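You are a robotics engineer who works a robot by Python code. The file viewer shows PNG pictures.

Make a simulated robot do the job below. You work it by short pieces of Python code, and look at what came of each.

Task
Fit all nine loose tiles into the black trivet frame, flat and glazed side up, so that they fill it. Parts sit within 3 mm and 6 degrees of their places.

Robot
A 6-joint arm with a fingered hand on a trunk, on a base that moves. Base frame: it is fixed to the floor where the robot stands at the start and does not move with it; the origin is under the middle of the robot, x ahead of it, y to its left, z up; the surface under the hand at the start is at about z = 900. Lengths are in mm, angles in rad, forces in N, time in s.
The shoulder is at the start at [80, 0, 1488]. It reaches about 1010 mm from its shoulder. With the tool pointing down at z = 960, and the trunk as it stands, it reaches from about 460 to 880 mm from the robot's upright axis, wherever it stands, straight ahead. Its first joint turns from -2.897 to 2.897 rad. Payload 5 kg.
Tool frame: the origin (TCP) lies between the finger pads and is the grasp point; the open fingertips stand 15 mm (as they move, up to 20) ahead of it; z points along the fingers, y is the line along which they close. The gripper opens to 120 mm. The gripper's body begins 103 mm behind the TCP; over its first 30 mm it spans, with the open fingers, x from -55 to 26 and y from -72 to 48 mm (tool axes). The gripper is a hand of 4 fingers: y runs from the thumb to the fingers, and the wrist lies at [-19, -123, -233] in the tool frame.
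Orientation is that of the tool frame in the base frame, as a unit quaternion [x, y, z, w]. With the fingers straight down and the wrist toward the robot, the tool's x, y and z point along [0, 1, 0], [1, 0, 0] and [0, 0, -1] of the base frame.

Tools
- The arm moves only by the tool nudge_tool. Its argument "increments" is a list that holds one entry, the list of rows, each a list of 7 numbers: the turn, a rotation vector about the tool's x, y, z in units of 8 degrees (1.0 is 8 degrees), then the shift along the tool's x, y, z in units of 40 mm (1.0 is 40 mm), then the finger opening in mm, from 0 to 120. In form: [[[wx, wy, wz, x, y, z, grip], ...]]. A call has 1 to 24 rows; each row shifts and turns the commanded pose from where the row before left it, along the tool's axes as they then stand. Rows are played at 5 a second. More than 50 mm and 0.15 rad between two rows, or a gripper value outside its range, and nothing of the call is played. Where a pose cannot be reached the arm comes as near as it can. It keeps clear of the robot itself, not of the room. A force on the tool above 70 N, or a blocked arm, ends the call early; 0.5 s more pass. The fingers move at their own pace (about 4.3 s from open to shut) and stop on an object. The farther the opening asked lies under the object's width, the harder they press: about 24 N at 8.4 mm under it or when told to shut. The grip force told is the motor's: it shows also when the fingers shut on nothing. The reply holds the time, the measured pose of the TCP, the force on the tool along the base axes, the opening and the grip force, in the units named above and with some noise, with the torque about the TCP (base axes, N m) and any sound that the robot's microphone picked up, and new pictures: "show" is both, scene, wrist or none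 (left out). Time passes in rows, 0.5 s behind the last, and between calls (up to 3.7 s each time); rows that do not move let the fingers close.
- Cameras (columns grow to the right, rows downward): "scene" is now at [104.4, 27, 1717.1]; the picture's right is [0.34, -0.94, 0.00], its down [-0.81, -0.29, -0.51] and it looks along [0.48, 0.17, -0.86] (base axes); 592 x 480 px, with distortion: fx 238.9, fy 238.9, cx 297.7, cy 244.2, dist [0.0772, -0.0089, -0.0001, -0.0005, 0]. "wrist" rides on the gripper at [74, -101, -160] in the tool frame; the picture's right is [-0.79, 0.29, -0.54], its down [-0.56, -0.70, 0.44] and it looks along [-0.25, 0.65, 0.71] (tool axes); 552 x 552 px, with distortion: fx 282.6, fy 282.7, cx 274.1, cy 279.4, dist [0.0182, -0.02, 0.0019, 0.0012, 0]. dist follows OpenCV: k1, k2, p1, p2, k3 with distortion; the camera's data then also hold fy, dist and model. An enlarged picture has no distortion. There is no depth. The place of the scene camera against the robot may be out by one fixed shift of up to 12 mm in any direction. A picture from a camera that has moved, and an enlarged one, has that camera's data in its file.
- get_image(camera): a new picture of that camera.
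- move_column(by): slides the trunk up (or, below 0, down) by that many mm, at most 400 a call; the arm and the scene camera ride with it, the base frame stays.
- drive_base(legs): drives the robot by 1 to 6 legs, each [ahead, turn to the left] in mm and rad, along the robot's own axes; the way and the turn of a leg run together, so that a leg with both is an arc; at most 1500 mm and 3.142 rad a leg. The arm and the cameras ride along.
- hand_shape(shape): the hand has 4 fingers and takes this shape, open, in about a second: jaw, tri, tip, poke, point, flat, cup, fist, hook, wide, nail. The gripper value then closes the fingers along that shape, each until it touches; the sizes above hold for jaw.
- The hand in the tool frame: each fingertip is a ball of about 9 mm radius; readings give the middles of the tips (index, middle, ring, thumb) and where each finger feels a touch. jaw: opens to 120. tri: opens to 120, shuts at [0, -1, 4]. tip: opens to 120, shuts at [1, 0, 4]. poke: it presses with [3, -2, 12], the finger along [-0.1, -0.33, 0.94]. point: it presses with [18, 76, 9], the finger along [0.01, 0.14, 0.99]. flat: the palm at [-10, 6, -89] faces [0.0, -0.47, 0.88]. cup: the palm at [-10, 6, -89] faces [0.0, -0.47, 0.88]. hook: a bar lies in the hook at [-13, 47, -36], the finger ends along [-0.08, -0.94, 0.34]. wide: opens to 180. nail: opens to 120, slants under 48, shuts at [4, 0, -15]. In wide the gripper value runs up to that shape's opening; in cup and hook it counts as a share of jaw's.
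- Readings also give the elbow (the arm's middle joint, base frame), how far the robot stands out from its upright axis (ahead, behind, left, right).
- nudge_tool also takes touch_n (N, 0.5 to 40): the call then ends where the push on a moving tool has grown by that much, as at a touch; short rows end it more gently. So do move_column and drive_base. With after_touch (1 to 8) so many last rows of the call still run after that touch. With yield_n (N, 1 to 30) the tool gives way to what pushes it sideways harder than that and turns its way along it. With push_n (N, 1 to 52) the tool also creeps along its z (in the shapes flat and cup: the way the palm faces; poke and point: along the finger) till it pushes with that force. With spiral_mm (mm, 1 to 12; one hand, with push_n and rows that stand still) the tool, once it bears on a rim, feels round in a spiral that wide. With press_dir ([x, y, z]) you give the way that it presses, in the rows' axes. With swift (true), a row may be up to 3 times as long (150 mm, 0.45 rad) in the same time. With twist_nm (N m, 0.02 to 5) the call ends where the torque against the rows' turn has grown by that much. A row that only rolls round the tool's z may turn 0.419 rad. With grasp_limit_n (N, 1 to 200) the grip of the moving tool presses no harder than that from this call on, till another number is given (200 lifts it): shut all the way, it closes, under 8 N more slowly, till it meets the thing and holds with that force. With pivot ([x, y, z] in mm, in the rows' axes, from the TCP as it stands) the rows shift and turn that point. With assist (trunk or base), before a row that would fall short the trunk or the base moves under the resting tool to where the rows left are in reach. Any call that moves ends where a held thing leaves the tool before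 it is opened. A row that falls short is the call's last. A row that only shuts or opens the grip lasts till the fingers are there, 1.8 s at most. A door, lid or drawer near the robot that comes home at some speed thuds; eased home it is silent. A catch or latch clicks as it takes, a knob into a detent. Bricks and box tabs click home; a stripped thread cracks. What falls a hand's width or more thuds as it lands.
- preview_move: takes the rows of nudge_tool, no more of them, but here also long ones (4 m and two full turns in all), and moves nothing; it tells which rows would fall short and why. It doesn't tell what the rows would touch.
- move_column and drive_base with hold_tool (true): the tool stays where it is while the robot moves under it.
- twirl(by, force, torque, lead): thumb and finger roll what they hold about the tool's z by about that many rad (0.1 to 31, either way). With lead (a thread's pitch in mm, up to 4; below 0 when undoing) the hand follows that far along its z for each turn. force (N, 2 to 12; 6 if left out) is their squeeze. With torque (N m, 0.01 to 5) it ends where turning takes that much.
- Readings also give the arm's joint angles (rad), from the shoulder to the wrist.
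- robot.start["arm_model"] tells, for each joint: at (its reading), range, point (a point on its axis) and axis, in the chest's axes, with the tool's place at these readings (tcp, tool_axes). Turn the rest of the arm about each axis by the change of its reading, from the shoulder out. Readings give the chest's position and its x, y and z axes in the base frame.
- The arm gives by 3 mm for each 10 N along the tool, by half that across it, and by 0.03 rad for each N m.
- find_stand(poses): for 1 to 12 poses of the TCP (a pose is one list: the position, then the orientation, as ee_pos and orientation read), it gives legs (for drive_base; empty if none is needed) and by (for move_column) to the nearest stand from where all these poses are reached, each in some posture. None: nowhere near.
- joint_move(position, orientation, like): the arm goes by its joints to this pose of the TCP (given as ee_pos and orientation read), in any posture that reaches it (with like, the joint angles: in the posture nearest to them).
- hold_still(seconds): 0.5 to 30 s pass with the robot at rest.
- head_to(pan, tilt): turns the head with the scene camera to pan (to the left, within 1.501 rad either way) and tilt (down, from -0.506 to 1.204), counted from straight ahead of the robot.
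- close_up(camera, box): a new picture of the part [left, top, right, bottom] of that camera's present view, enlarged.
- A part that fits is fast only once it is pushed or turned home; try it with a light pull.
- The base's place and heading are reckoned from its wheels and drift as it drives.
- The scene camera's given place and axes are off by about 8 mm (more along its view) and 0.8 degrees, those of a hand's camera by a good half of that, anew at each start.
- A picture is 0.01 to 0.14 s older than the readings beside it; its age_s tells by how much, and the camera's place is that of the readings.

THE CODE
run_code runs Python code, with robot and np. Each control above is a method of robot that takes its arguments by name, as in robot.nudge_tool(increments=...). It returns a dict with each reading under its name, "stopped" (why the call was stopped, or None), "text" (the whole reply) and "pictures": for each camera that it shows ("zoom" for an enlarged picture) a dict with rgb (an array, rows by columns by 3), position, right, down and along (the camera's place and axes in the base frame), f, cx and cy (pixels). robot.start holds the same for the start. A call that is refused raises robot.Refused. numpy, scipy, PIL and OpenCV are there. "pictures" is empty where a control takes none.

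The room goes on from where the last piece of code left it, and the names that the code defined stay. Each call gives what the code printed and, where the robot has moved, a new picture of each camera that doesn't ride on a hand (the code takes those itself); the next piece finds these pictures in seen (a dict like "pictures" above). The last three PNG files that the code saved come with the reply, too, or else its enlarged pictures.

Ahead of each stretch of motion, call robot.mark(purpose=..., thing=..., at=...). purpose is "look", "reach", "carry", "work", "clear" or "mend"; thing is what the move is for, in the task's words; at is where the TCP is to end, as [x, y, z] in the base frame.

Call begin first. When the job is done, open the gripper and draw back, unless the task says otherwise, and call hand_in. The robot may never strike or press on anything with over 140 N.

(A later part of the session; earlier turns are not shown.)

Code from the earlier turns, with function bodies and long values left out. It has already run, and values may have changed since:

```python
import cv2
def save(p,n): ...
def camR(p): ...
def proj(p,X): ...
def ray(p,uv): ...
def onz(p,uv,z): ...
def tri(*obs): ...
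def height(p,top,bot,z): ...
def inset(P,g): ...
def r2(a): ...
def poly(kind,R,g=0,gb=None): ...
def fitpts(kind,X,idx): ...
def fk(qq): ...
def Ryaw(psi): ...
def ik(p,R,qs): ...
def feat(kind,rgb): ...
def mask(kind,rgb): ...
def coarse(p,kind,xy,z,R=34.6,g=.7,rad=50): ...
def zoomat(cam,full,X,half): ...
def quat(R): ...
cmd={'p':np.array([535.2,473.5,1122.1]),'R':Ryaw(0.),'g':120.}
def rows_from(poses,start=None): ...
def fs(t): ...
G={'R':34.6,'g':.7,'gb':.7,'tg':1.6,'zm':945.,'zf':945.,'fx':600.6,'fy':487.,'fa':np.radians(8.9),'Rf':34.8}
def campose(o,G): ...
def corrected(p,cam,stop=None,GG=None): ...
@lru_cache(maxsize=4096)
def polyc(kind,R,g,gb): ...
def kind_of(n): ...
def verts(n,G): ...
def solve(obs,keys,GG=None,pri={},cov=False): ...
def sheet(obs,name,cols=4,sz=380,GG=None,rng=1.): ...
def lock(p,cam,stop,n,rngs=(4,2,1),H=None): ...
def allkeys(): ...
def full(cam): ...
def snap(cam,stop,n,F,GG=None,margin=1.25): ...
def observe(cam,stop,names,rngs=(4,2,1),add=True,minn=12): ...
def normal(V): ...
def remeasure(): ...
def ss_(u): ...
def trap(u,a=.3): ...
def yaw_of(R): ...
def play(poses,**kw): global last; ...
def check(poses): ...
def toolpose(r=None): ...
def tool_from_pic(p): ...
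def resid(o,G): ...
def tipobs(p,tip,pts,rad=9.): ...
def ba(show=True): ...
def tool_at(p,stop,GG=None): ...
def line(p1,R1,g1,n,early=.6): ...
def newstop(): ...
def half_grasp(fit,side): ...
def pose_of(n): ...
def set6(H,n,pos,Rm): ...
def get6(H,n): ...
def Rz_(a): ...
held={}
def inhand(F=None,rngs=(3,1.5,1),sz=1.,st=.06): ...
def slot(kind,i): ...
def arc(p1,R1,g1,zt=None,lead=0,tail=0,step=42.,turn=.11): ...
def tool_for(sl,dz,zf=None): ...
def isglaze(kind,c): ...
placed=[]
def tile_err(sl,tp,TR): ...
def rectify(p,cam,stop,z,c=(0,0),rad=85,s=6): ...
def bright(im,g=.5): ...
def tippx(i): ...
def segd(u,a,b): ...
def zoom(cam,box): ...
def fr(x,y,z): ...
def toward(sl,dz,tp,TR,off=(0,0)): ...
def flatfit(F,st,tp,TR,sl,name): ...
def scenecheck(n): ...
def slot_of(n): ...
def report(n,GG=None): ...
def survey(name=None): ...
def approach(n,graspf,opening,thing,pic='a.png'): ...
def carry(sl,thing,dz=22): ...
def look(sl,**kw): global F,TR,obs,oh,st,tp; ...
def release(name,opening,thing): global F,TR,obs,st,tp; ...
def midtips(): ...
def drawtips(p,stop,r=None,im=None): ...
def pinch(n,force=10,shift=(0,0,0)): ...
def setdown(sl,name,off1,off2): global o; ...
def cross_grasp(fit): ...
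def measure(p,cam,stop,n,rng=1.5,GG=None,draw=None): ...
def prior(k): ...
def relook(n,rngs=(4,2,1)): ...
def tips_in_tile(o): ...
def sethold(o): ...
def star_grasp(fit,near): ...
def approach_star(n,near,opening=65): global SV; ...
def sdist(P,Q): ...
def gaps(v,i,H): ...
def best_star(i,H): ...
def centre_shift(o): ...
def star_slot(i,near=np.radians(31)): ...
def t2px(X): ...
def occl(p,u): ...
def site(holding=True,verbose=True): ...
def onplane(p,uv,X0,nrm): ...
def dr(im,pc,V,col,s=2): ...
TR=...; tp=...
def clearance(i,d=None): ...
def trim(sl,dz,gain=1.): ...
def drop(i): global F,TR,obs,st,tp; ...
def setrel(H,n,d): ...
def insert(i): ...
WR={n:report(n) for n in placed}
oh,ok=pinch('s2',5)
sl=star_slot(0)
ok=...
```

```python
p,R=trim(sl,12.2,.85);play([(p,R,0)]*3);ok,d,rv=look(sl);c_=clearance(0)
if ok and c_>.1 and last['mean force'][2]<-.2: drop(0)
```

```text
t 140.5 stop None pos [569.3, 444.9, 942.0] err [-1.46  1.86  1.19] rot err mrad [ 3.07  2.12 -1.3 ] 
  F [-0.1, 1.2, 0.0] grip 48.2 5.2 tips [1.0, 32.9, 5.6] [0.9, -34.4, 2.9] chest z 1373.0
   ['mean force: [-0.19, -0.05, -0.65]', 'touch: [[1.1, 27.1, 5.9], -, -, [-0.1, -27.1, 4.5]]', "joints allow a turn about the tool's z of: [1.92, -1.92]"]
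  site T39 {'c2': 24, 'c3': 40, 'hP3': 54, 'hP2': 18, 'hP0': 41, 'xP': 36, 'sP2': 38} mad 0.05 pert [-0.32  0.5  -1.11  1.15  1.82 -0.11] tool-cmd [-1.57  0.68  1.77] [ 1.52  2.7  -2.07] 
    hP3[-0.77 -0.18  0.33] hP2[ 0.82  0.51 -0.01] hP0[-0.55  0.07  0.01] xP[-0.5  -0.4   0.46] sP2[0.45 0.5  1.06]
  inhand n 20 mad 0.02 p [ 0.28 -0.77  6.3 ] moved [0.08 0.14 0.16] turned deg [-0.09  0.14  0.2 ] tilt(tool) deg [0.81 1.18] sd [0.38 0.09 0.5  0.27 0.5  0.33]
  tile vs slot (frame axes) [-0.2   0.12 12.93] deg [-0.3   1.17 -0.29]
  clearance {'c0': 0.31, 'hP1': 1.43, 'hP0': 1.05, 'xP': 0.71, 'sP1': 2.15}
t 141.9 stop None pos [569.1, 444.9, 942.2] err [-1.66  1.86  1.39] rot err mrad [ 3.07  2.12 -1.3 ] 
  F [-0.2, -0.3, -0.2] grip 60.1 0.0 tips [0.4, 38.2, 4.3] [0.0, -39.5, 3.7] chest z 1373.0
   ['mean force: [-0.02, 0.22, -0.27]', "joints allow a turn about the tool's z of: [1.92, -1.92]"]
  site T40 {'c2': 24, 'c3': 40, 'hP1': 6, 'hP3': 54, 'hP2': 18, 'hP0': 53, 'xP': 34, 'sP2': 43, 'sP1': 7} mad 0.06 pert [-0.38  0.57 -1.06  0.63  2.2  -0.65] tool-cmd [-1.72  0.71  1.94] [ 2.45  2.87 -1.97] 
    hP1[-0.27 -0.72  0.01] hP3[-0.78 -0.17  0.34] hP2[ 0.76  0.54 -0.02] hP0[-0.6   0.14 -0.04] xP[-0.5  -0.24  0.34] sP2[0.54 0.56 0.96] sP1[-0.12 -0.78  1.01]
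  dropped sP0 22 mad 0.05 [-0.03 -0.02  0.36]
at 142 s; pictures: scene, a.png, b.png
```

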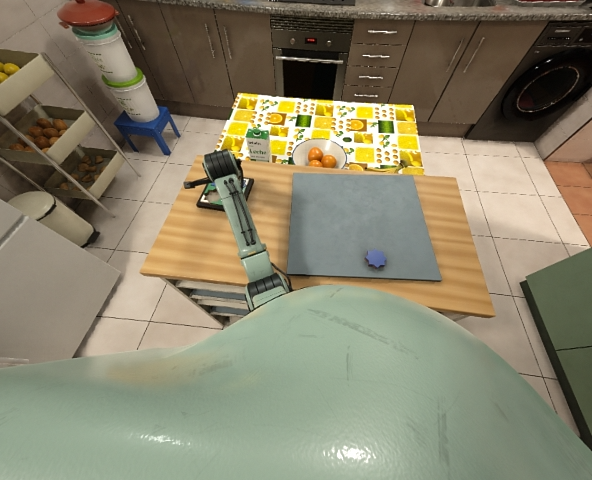

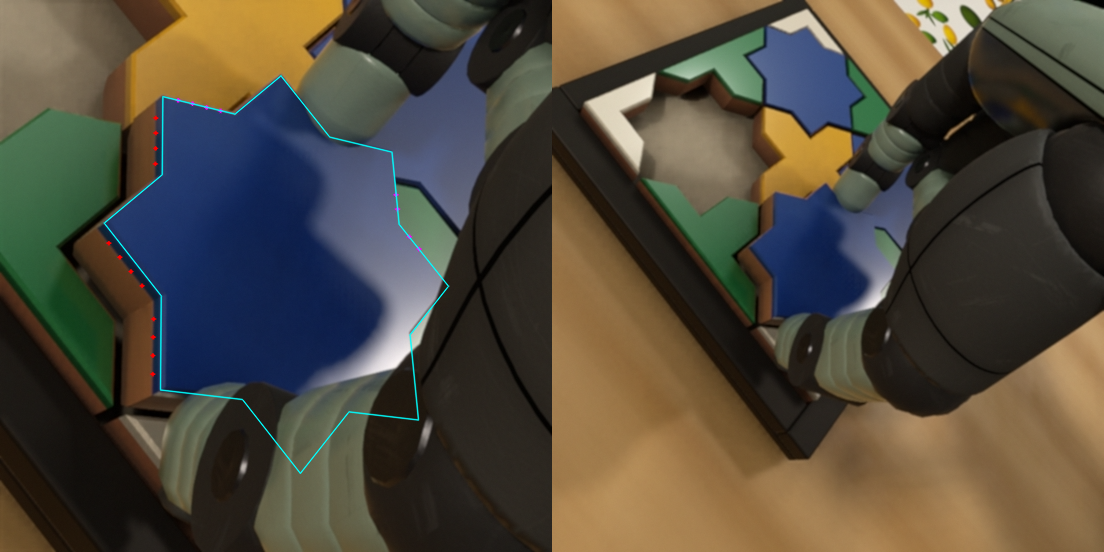

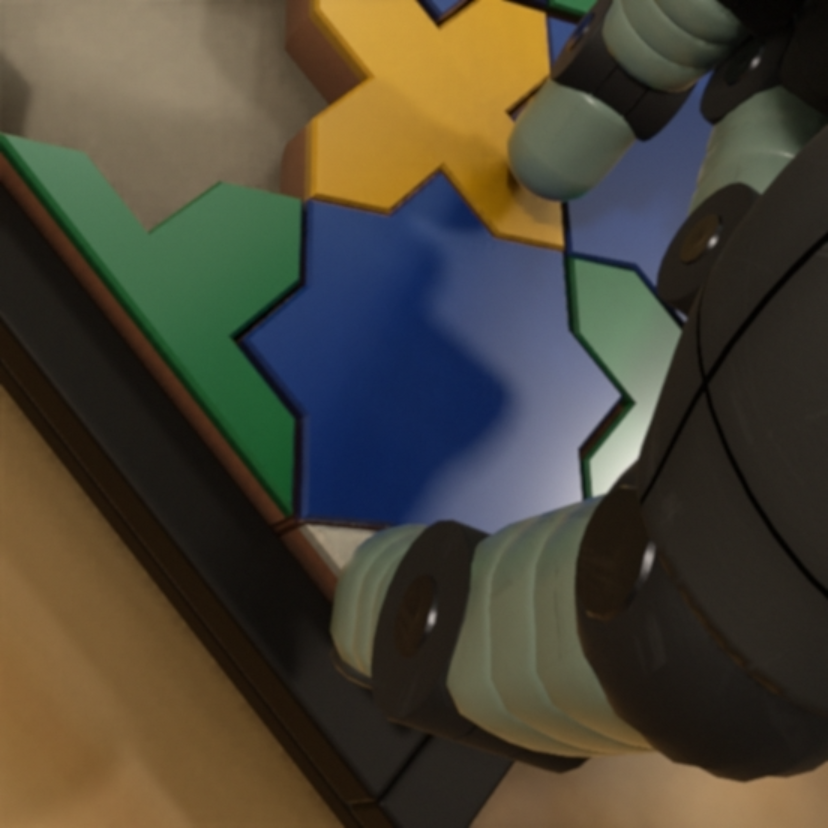

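```python
placed.append('sP0');setrel(G,'sP1',np.array([-.7,-.15,1.1]));WR={n:report(n) for n in placed}
o=approach_star('s4',np.radians(0),64)
```

```text
scene s4 n 55 mad 0.08 d [ 0.24  0.08 -0.  ]
22 rows: every row is in reach
t 146.6 stop None pos [503.9, -92.3, 953.2] err [0.61 1.52 0.06] rot err mrad [1.49 1.34 2.49] 
  F [0.2, -0.6, 0.2] grip 63.6 0.0 tips [-0.1, 41.3, 3.6] [0.2, -41.7, 3.5] chest z 1373.0
   ["joints allow a turn about the tool's z of: [1.047, -0.873]"]
  survey corners [39, 30, 24, 40] pert [ 0.76  0.02  0.89 -0.14  0.85  0.35]
    hP1 45 mad 0.07 [-0.42 -0.44 -0.06]
    hP3 52 mad 0.09 [-0.78 -0.04  0.21]
    hP2 29 mad 0.01 [0.78 0.23 0.03]
    hP0 53 mad 0.10 [-0.58  0.2  -0.09]
    xP 36 mad 0.07 [-0.5  -0.35  0.36]
    sP2 37 mad 0.12 [0.23 0.45 1.22]
    sP1 39 mad 0.06 [-0.77 -0.12  1.06]
    sP0 32 mad 0.09 [-0.28  0.02  0.45]
  relook s4 n 32 mad 0.01 d [ 1.32  0.54 -0.2   0.54] tool-cmd [0.93 1.01 0.81] tile in tool [-0.38 -0.12 27.46]
t 148.0 stop None pos [503.5, -93.5, 932.3] err [-0.19  0.79  0.42] rot err mrad [1.49 1.33 7.5 ] 
  F [0.1, -1.2, -0.6] grip 63.6 0.1 tips [-0.1, 41.3, 3.6] [0.2, -41.7, 3.5] chest z 1373.0
   ["joints allow a turn about the tool's z of: [1.222, -0.873]"]
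  relook s4 n 31 mad 0.02 d [-1.46 -0.71 -0.2   0.74] tool-cmd [-1.91 -0.26  0.72] tile in tool [ 0.12 -0.51  5.92]
  tip r 41.8 angle 22.5 over top 2.1
  tip r 41.2 angle 22.7 over top 2.6
at 148 s; pictures: scene, s.png, a.png
```

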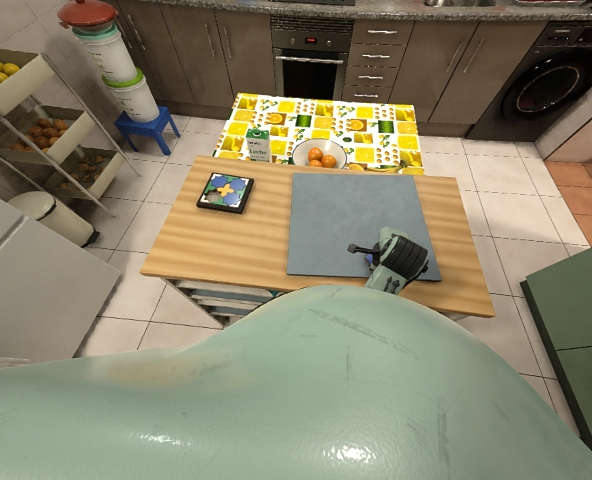

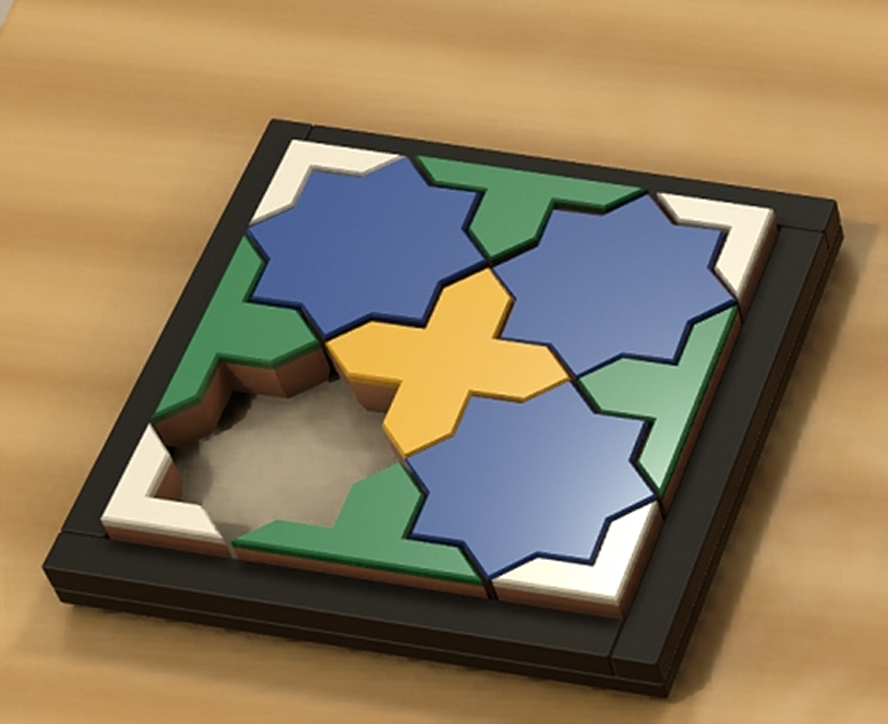

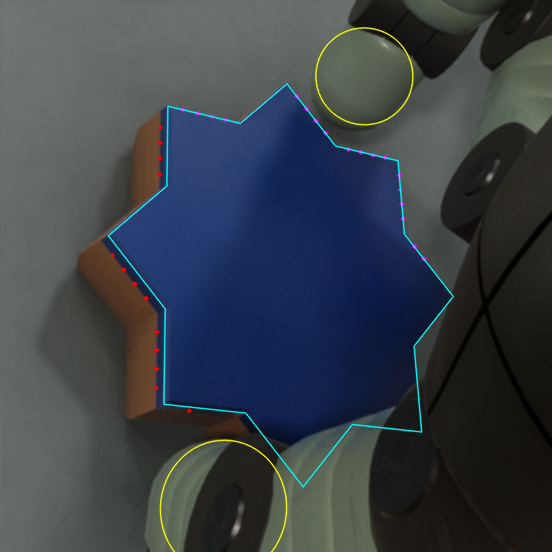

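```python
for n in placed: setrel(SV,n,(report(n,SV)+WR[n])/2)
oh,ok=pinch('s4',5,np.array([0,0,-.5]));sl=star_slot(3)
if ok and last['gripper_force']>2.5 and carry(sl,'blue star tile',20):
    ok,d,rv=look(sl)
    if ok and np.abs(rv).max()<3 and np.hypot(*d[:2])<5: print(insert(3))
else: sheet([oh],'a.png',sz=600,GG=oh['H'])
```

```text
t 149.6 stop None pos [503.6, -93.5, 932.1] err [-0.09  0.79  0.72] rot err mrad [1.49 1.33 6.01] 
  F [0.2, -0.1, 1.4] grip 51.8 5.2 tips [0.0, 34.7, 3.5] [-0.1, -36.0, 2.7] chest z 1373.1
   ['mean force: [0.03, 0.13, 1.17]', 'touch: [[1.5, 26.8, 4.8], -, -, [0.0, -28.3, 5.2]]', "joints allow a turn about the tool's z of: [1.222, -1.047]"]
  relook s4 n 24 mad 0.02 d [-1.58 -0.65 -0.04  0.82] tool-cmd [-1.82 -0.3   1.05] tile in tool [ 0.2  -0.74  5.67]
  tip r 35.4 angle 22.2 over top 2.0
  tip r 35.3 angle 23.1 over top 3.1
  inhand n 24 mad 0.01 p [ 0.23 -0.73  5.63] moved [ 0.03  0.01 -0.04] turned deg [ 0.05 -0.14  0.05] tilt(tool) deg [ 0.18 -0.15] sd [0.32 0.23 0.51 0.2  0.32 0.38]
  star 3 offset [-0.43 -0.17] -0.07 deg {'c3': 0.75, 'hP3': 0.79, 'hP0': 0.87, 'xP': 0.95, 'sP2': 2.44, 'sP0': 1.45}
23 rows: every row is in reach
t 154.4 stop None pos [557.7, 514.1, 950.8] err [-0.86  1.35  1.82] rot err mrad [ 0.43 -4.83  2.64] 
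  F [0.0, -0.4, -0.8] grip 47.6 6.0 tips [-0.1, 34.2, 4.6] [-0.5, -36.2, 3.5] chest z 1373.0
   ['touch: [[0.1, 27.5, 5.6], -, -, [0.1, -28.4, 6.5]]', "joints allow a turn about the tool's z of: [1.396, -1.745]"]
  site T41 {'c0': 28, 'c3': 13, 'hP1': 21, 'hP3': 8, 'hP0': 27, 'sP0': 21} mad 0.01 pert [-0.24 -0.07 -1.33 -0.07 -0.41  0.5 ] tool-cmd [-1.24  1.57  1.89] [ 1.93 -4.77  1.72] 
    hP1[-0.34 -0.48 -0.09] hP3[-0.81 -0.11  0.25] hP0[-0.52  0.07 -0.05] sP0[-0.22 -0.12  0.55]
  inhand n 19 mad 0.03 p [ 0.48 -1.73  5.45] moved [ 0.25 -1.   -0.18] turned deg [ 0.85 -0.75  1.14] tilt(tool) deg [0.92 0.71] sd [0.41 0.09 0.54 0.31 0.54 0.35]
  tile vs slot (frame axes) [-1.98  1.59 22.06] deg [-0.97  0.06 -1.04]
t 155.8 stop None pos [558.7, 513.8, 945.3] err [-2.05  2.38  2.36] rot err mrad [-0.45 -8.09  0.54] 
  F [0.3, -0.5, -1.8] grip 47.6 4.8 tips [-0.1, 34.2, 4.6] [-0.5, -36.2, 3.5] chest z 1373.0
   ['mean force: [-0.23, -0.18, -0.66]', 'touch: [[0.4, 27.1, 6.0], -, -, [-0.2, -28.0, 5.5]]', "joints allow a turn about the tool's z of: [1.571, -1.745]"]
  site T42 {'c0': 28, 'c2': 13, 'c3': 24, 'hP1': 23, 'hP0': 26, 'sP2': 6, 'sP0': 22} mad 0.01 pert [-0.38 -0.05 -0.17  0.98  0.28 -0.56] tool-cmd [-1.76  1.06  0.84] [ 1.15 -7.23 -2.01] 
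    hP1[-0.34 -0.43 -0.07] hP0[-0.54  0.05 -0.1 ] sP2[0.52 0.88 0.79] sP0[-0.19 -0.09  0.6 ]
  inhand n 20 mad 0.03 p [ 0.43 -1.59  5.72] moved [-0.06  0.14  0.27] turned deg [-0.42  0.59 -0.47] tilt(tool) deg [0.33 0.28] sd [0.39 0.09 0.5  0.28 0.52 0.34]
  tile vs slot (frame axes) [-0.42 -0.42 14.68] deg [ 0.67 -0.19  0.27]
  clearance {'c3': 0.3, 'hP3': 1.28, 'hP0': 0.49, 'xP': 1.14, 'sP2': 2.89, 'sP0': 1.24}
t 157.1 stop None pos [560.2, 512.8, 942.7] err [-0.82  1.1   1.77] rot err mrad [-0.47 -8.07  2.94] 
  F [-0.2, -0.2, -0.7] grip 48.5 5.2 tips [-0.6, 32.7, 4.9] [-0.5, -36.2, 3.5] chest z 1373.0
   ['mean force: [-0.35, 0.22, -0.73]', 'touch: [[-0.3, 26.7, 6.2], -, -, [-0.8, -27.7, 5.8]]', "joints allow a turn about the tool's z of: [1.571, -1.745]"]
  site T43 {'c0': 28, 'c2': 13, 'c3': 27, 'hP1': 23, 'hP0': 27, 'sP2': 7, 'sP0': 21} mad 0.01 pert [ 0.98 -0.34  0.09 -1.1   1.09  0.88] tool-cmd [-0.84  0.73  1.84] [ 1.17 -7.38  1.98] 
    hP1[-0.34 -0.42 -0.1 ] hP0[-0.53  0.07 -0.11] sP2[0.73 0.75 0.97] sP0[-0.22 -0.06  0.57]
  inhand n 20 mad 0.03 p [-0.13 -1.43  5.9 ] moved [-0.56  0.15  0.18] turned deg [ 0.06 -0.46 -0.94] tilt(tool) deg [0.8  0.33] sd [0.39 0.09 0.5  0.28 0.53 0.34]
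  tile vs slot (frame axes) [ 1.13 -1.08 13.49] deg [ 0.25 -0.41  1.19]
  clearance {'c3': 1.5, 'hP3': -0.1, 'hP0': -0.61, 'xP': -0.77, 'sP2': 1.49, 'sP0': 1.67}
False
at 157 s; pictures: scene, a.png
```

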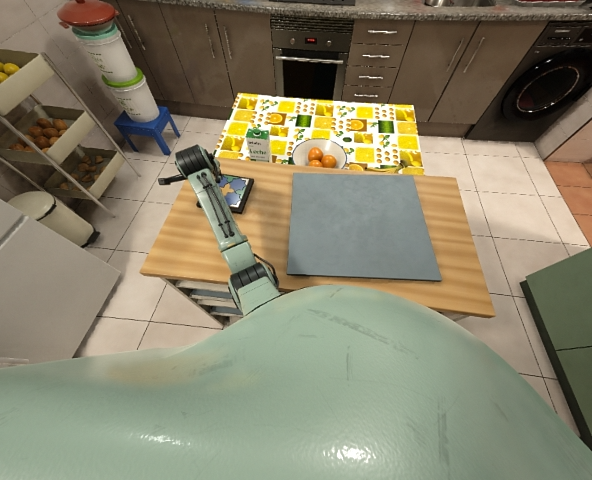

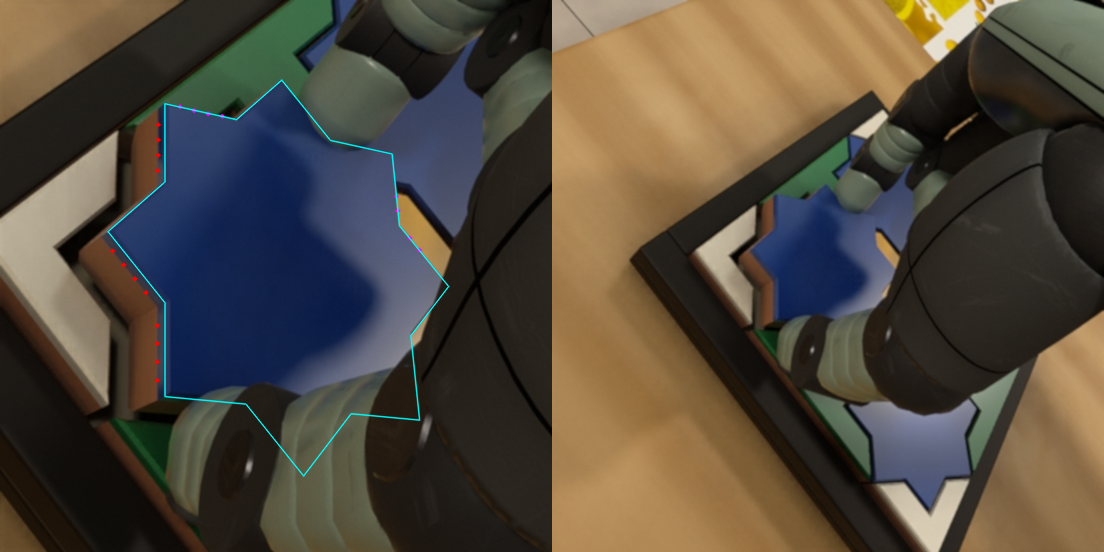

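```python
p,R=trim(sl,12.6,.8);p1=np.r_[p[:2],cmd['p'][2]];play([(p1,R,0)]+[(p,R,0)]*3);ok,d,rv=look(sl);c_=clearance(3)
if ok and c_>.1 and last['mean force'][2]<-.2: drop(3)
```

```text
t 158.0 stop None pos [558.7, 512.6, 942.4] err [-1.23  0.22  2.36] rot err mrad [  0.2  -10.63   0.73] 
  F [0.7, 0.0, -1.1] grip 48.7 5.0 tips [-0.6, 32.7, 4.9] [-0.5, -36.2, 3.5] chest z 1373.0
   ['mean force: [-0.11, -0.35, -1.03]', 'touch: [[0.2, 26.5, 6.1], -, -, [-0.4, -27.6, 5.0]]', "joints allow a turn about the tool's z of: [1.571, -1.745]"]
  site T44 {'c0': 28, 'c3': 15, 'hP1': 20, 'hP3': 9, 'hP0': 24, 'sP2': 6, 'sP0': 21} mad 0.02 pert [-0.06 -0.28  0.4  -0.22  0.19  0.69] tool-cmd [-1.2  -0.05  1.36] [ 2.2  -7.67  1.7 ] 
    hP1[-0.34 -0.45 -0.07] hP3[-0.9  -0.48  0.22] hP0[-0.52 -0.12 -0.13] sP2[0.59 0.57 1.08] sP0[-0.29 -0.13  0.58]
  inhand n 21 mad 0.02 p [-0.04 -1.22  5.99] moved [0.09 0.22 0.08] turned deg [0.22 0.28 0.39] tilt(tool) deg [0.52 0.56] sd [0.39 0.09 0.5  0.28 0.51 0.34]
  tile vs slot (frame axes) [-0.17 -0.77 12.04] deg [ 0.44 -0.09 -0.16]
  clearance {'c3': 0.64, 'hP3': 0.84, 'hP0': 0.38, 'xP': 0.54, 'sP2': 2.82, 'sP0': 0.86}
t 159.3 stop None pos [558.8, 512.8, 942.3] err [-1.13  0.42  2.26] rot err mrad [  0.2  -10.63   0.73] 
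  F [0.7, 0.2, 0.4] grip 59.8 0.0 tips [-0.3, 38.7, 5.3] [0.2, -40.2, 3.4] chest z 1373.0
   ['mean force: [-0.05, 0.05, 0.13]', "joints allow a turn about the tool's z of: [1.571, -1.745]"]
  site T45 {'c0': 28, 'c3': 27, 'hP1': 20, 'hP3': 14, 'hP0': 20, 'sP2': 9, 'sP0': 21} mad 0.02 pert [-0.13 -0.64  0.5   1.27  0.54  1.04] tool-cmd [-1.21  0.32  1.21] [ 1.21 -6.78  1.43] 
    hP1[-0.34 -0.45 -0.07] hP3[-0.04 -0.5   0.74] hP0[-0.66 -0.36 -0.07] sP2[0.58 0.75 0.98] sP0[-0.3  -0.1   0.56]
  dropped sP3 29 mad 0.03 [-0.1  -1.71 -0.25]
at 159 s; pictures: scene, a.png, b.png
```

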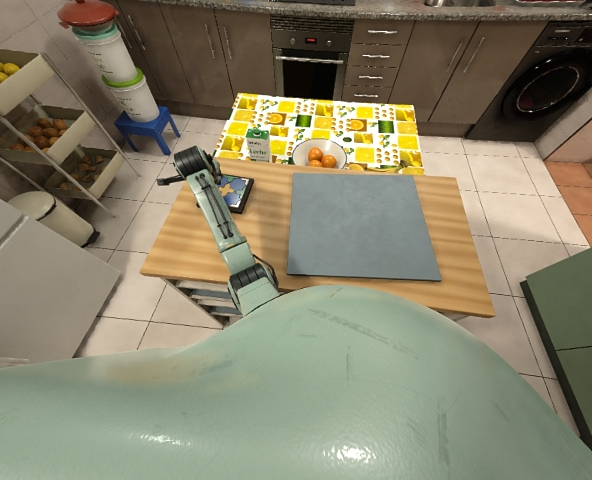

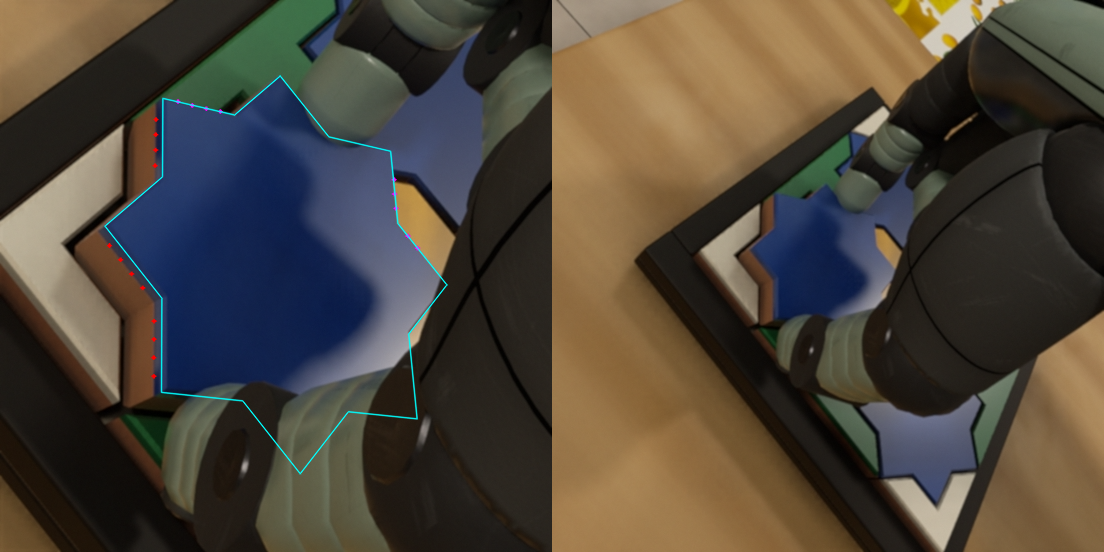

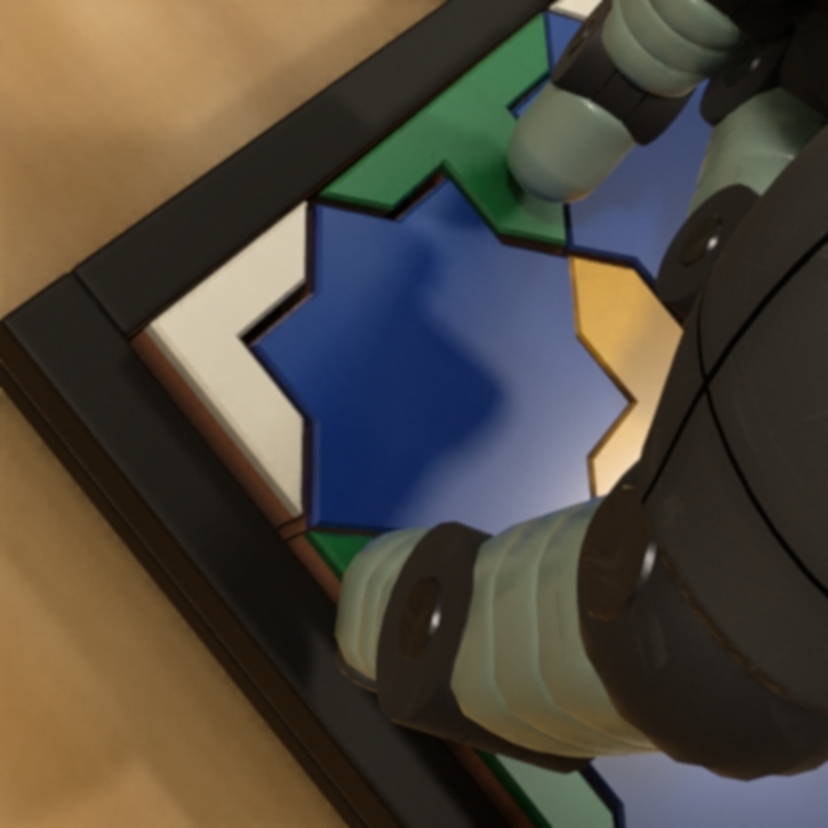

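```python
placed.append('sP3')
P=arc([540,220,1060],np.radians(20),100,zt=1010,lead=2,tail=0,step=36)
if check(P):
    robot.mark(purpose='clear',thing='filled trivet frame',at=[540.,220.,1060.])
    play(P+[P[-1]])
ps,SV=survey('s.png')
for n in placed:
    for c in 'xya': G[n+'_'+c]=SV[n+'_'+c]
F,st,obs,tp,TR=site(False)
H=dict(G);H.update({k:v for k,v in SV.items() if k.startswith('sS_')})
for n in placed:
    ob=[measure(ps,'scene','S',n,.6,H)]+[o for o in obs if o['n']==n]
    H[n+'_z']=G['zf'];H[n+'_u']=H[n+'_v']=0.
    sd=solve(ob,[n+'_'+c for c in 'xyzauv'],H,{n+'_z':(G['zf'],3)})
    print(n,report(n,H),'dz %.2f±%.2f'%(H[n+'_z']-G['zf'],sd[n+'_z']),'tilt',np.degrees([H[n+'_u'],H[n+'_v']]))
save(cv2.resize(zoomat('wrist',corrected(F,'wrist',st),fr(0,0,0),110)['rgb'],None,fx=1.5,fy=1.5),'b.png')
```

```text
13 rows: every row is in reach
t 162.3 stop None pos [538.1, 221.5, 1060.4] err [-1.9  1.5  0.4] rot err mrad [ 0.49 -2.78  1.92] 
  F [0.2, -0.2, 0.3] grip 101.8 0.1 tips [-0.4, 57.8, 4.0] [0.2, -59.7, 4.8] chest z 1373.0
   ["joints allow a turn about the tool's z of: [0.175, -0.349]"]
  survey corners [40, 5, 24, 36] pert [ 1.14 -0.91  0.1   0.84  0.89  0.55]
    hP1 45 mad 0.06 [-0.3  -0.44 -0.02]
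    hP3 37 mad 0.05 [ 0.03 -0.2   0.71]
    hP2 24 mad 0.01 [ 0.91  0.25 -0.01]
    hP0 53 mad 0.09 [-0.7  -0.17 -0.14]
    xP 32 mad 0.09 [-0.12 -0.47  0.32]
    sP2 38 mad 0.09 [0.38 0.49 1.41]
    sP1 28 mad 0.05 [-0.49 -0.21  0.77]
    sP0 32 mad 0.11 [-0.24  0.02  0.48]
    sP3 29 mad 0.04 [ 0.02 -1.18 -0.44]
  site T46 {'c0': 40, 'c1': 32, 'c2': 24, 'c3': 33, 'hP1': 52, 'hP3': 29, 'hP2': 36, 'hP0': 45, 'xP': 29, 'sP2': 39, 'sP1': 37, 'sP0': 28, 'sP3': 32} mad 0.03 pert [-1.46 -0.81  0.16 -2.19  0.15 -0.98] tool-cmd [-1.81  0.65  0.34] [ 1.69 -3.5   1.98] 
    hP1[-0.16 -0.47 -0.03] hP3[ 0.39 -0.19  0.66] hP2[ 0.79  0.2  -0.04] hP0[-0.63 -0.22 -0.09] xP[-0.05 -0.45  0.48] sP2[0.34 0.57 0.97] sP1[-0.5 -0.1  1. ] sP0[-0.12  0.15  0.48] sP3[ 0.04 -1.03 -0.28]
hP1 [ 1.23  0.37 -0.12] dz -1.87±0.73 tilt [-0.1  -0.18]
hP3 [-0.32 -0.26  0.46] dz 0.05±0.26 tilt [-2.73 -0.66]
hP2 [ 1.16  0.4  -0.01] dz -0.40±0.99 tilt [-0.13  1.14]
hP0 [-0.48  0.18 -0.32] dz -0.24±0.25 tilt [-0.53  0.34]
xP [-0.03 -0.62  1.19] dz 0.11±0.63 tilt [0.64 0.96]
sP2 [0.41 0.59 1.08] dz -0.06±0.51 tilt [0.03 0.1 ]
sP1 [-0.16  0.04  1.1 ] dz -0.43±0.51 tilt [ 0.34 -0.07]
sP0 [0.46 0.62 0.45] dz -0.88±0.58 tilt [ 0.05 -0.1 ]
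sP3 [-0.08 -1.07 -0.42] dz 0.04±0.27 tilt [-0.16 -0.43]
at 162 s; pictures: scene, s.png, b.png
```

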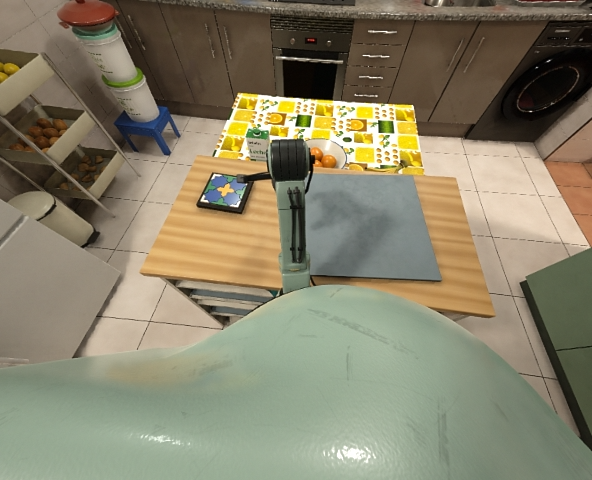

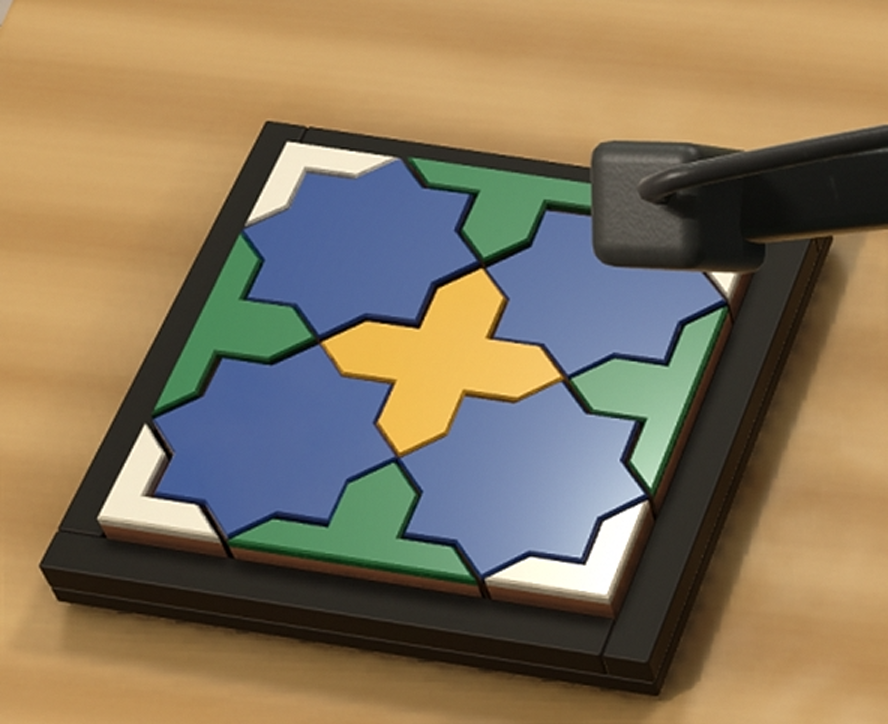

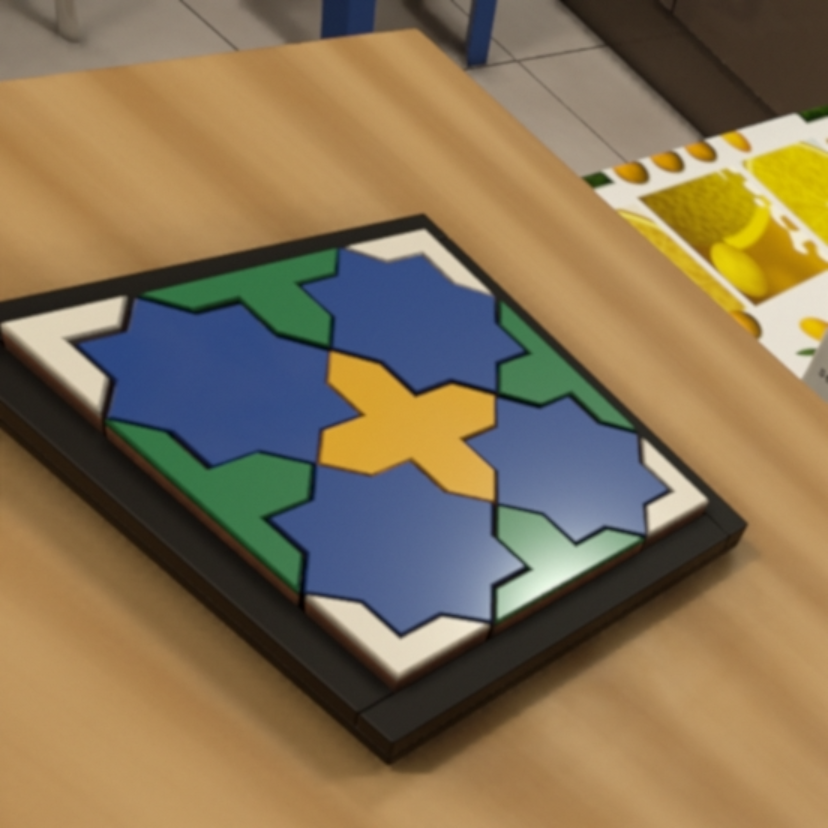

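```python
pw=zoomat('wrist',corrected(F,'wrist',st),fr(0,45,0),40);Fs=full('scene');pq=zoomat('scene',corrected(Fs,'scene','none'),fr(0,45,0),12)
ims=[]
for p_,cam,s_t,HH in ((pw,'wrist',st,G),(pq,'scene','S',SV)):
    im=cv2.resize(bright(p_['rgb'],.7),None,fx=1.5,fy=1.5,interpolation=cv2.INTER_CUBIC);im2=im.copy();pc=corrected(p_,cam,s_t,HH)
    dr(im2,pc,verts('hP3',HH),(255,255,0),1.5);ims.append(np.hstack([im,im2]))
save(ims[0],'a.png');save(ims[1],'b.png')
for o_ in obs:
    if o_['n']=='hP3': print(np.c_[o_['e'],o_['face'],resid(o_,G)].T)
```

```text
[[ 5.    5.    5.    5.    8.    8.    8.    8.    8.    8.    8.    8.    8.    8.    8.    8.    8.    8.    8.    8.    8.    8.    8.    8.    8.    8.
   8.    8.    8.  ]
 [ 0.    0.    0.    0.    0.    0.    0.    0.    0.    0.    0.    0.    0.    0.    0.    0.    0.    0.    0.    0.    0.    0.    0.    0.    0.    0.
   0.    0.    0.  ]
 [ 0.04  0.04  0.04  0.05 -0.   -0.01 -0.01 -0.01 -0.01 -0.01 -0.01 -0.   -0.01 -0.   -0.   -0.01 -0.   -0.    0.    0.    0.    0.01  0.    0.    0.01  0.
   0.01  0.01  0.03]]
at 162 s; pictures: a.png, b.png
```

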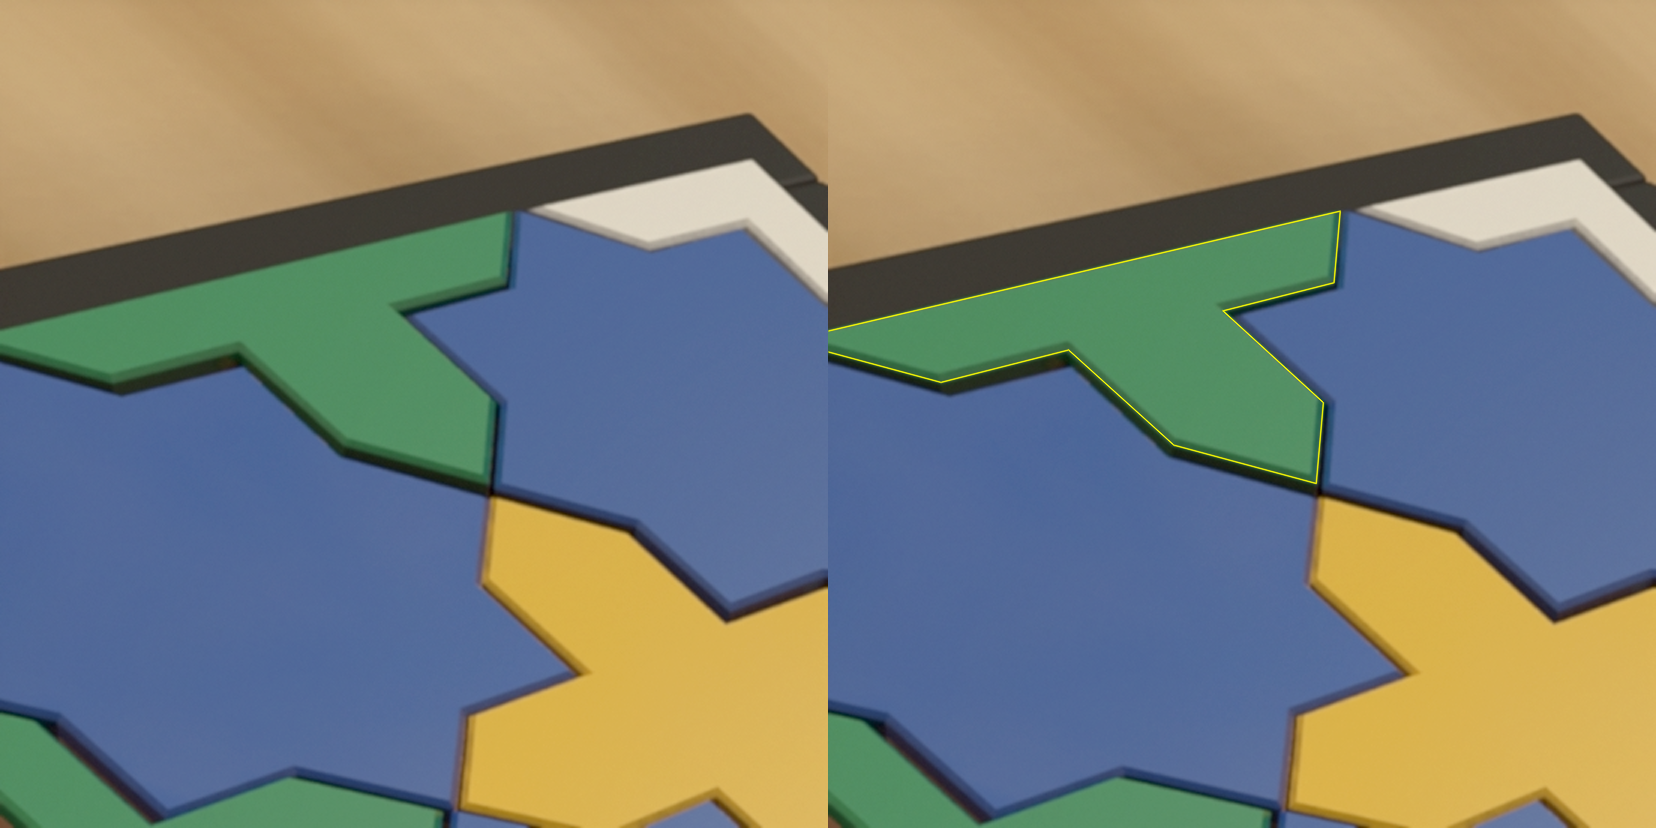

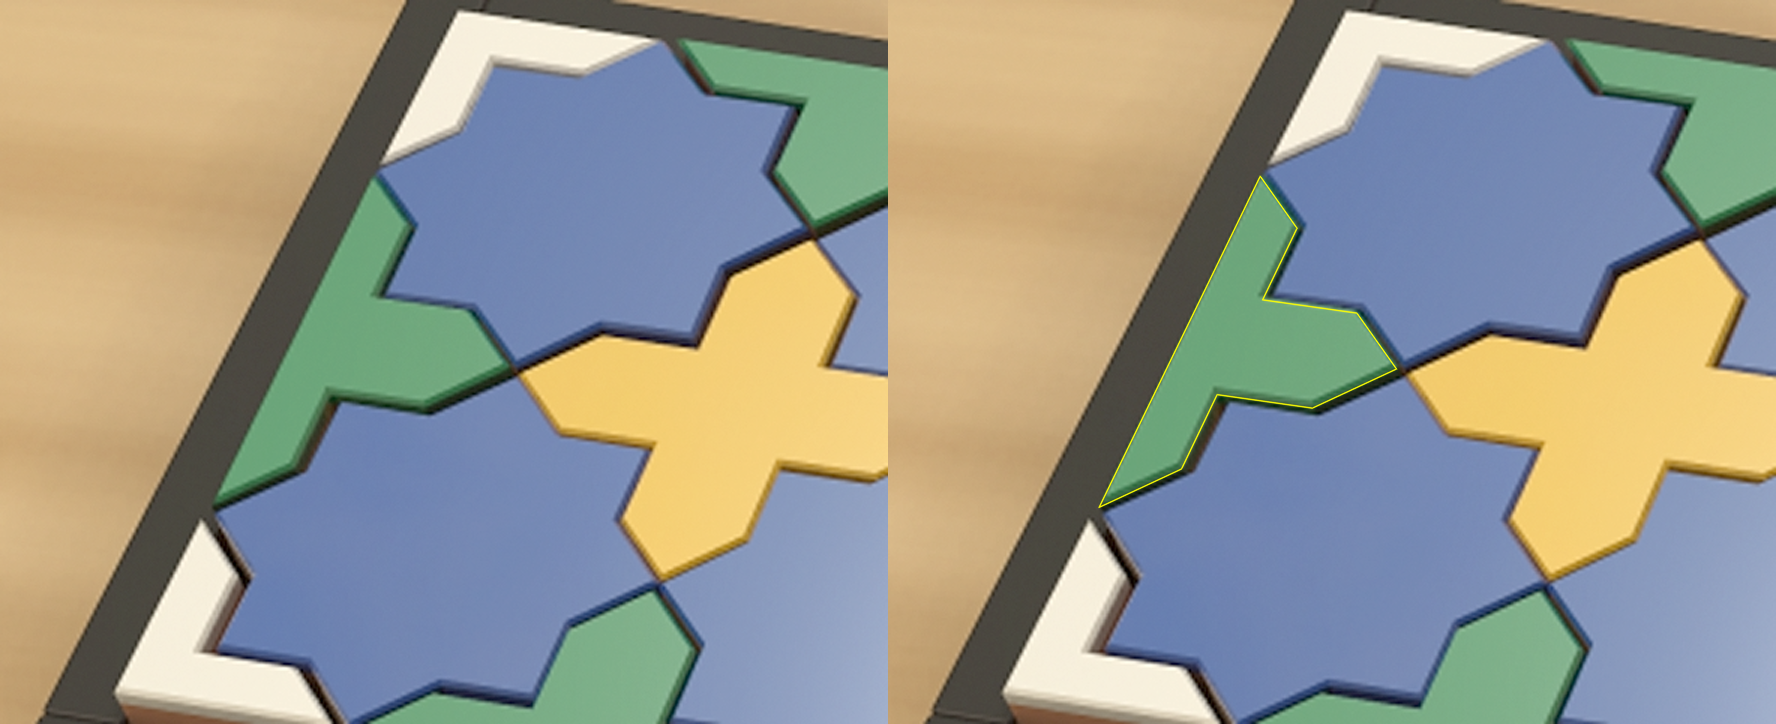

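Request:
hand_in()

```text
Handed in.
```

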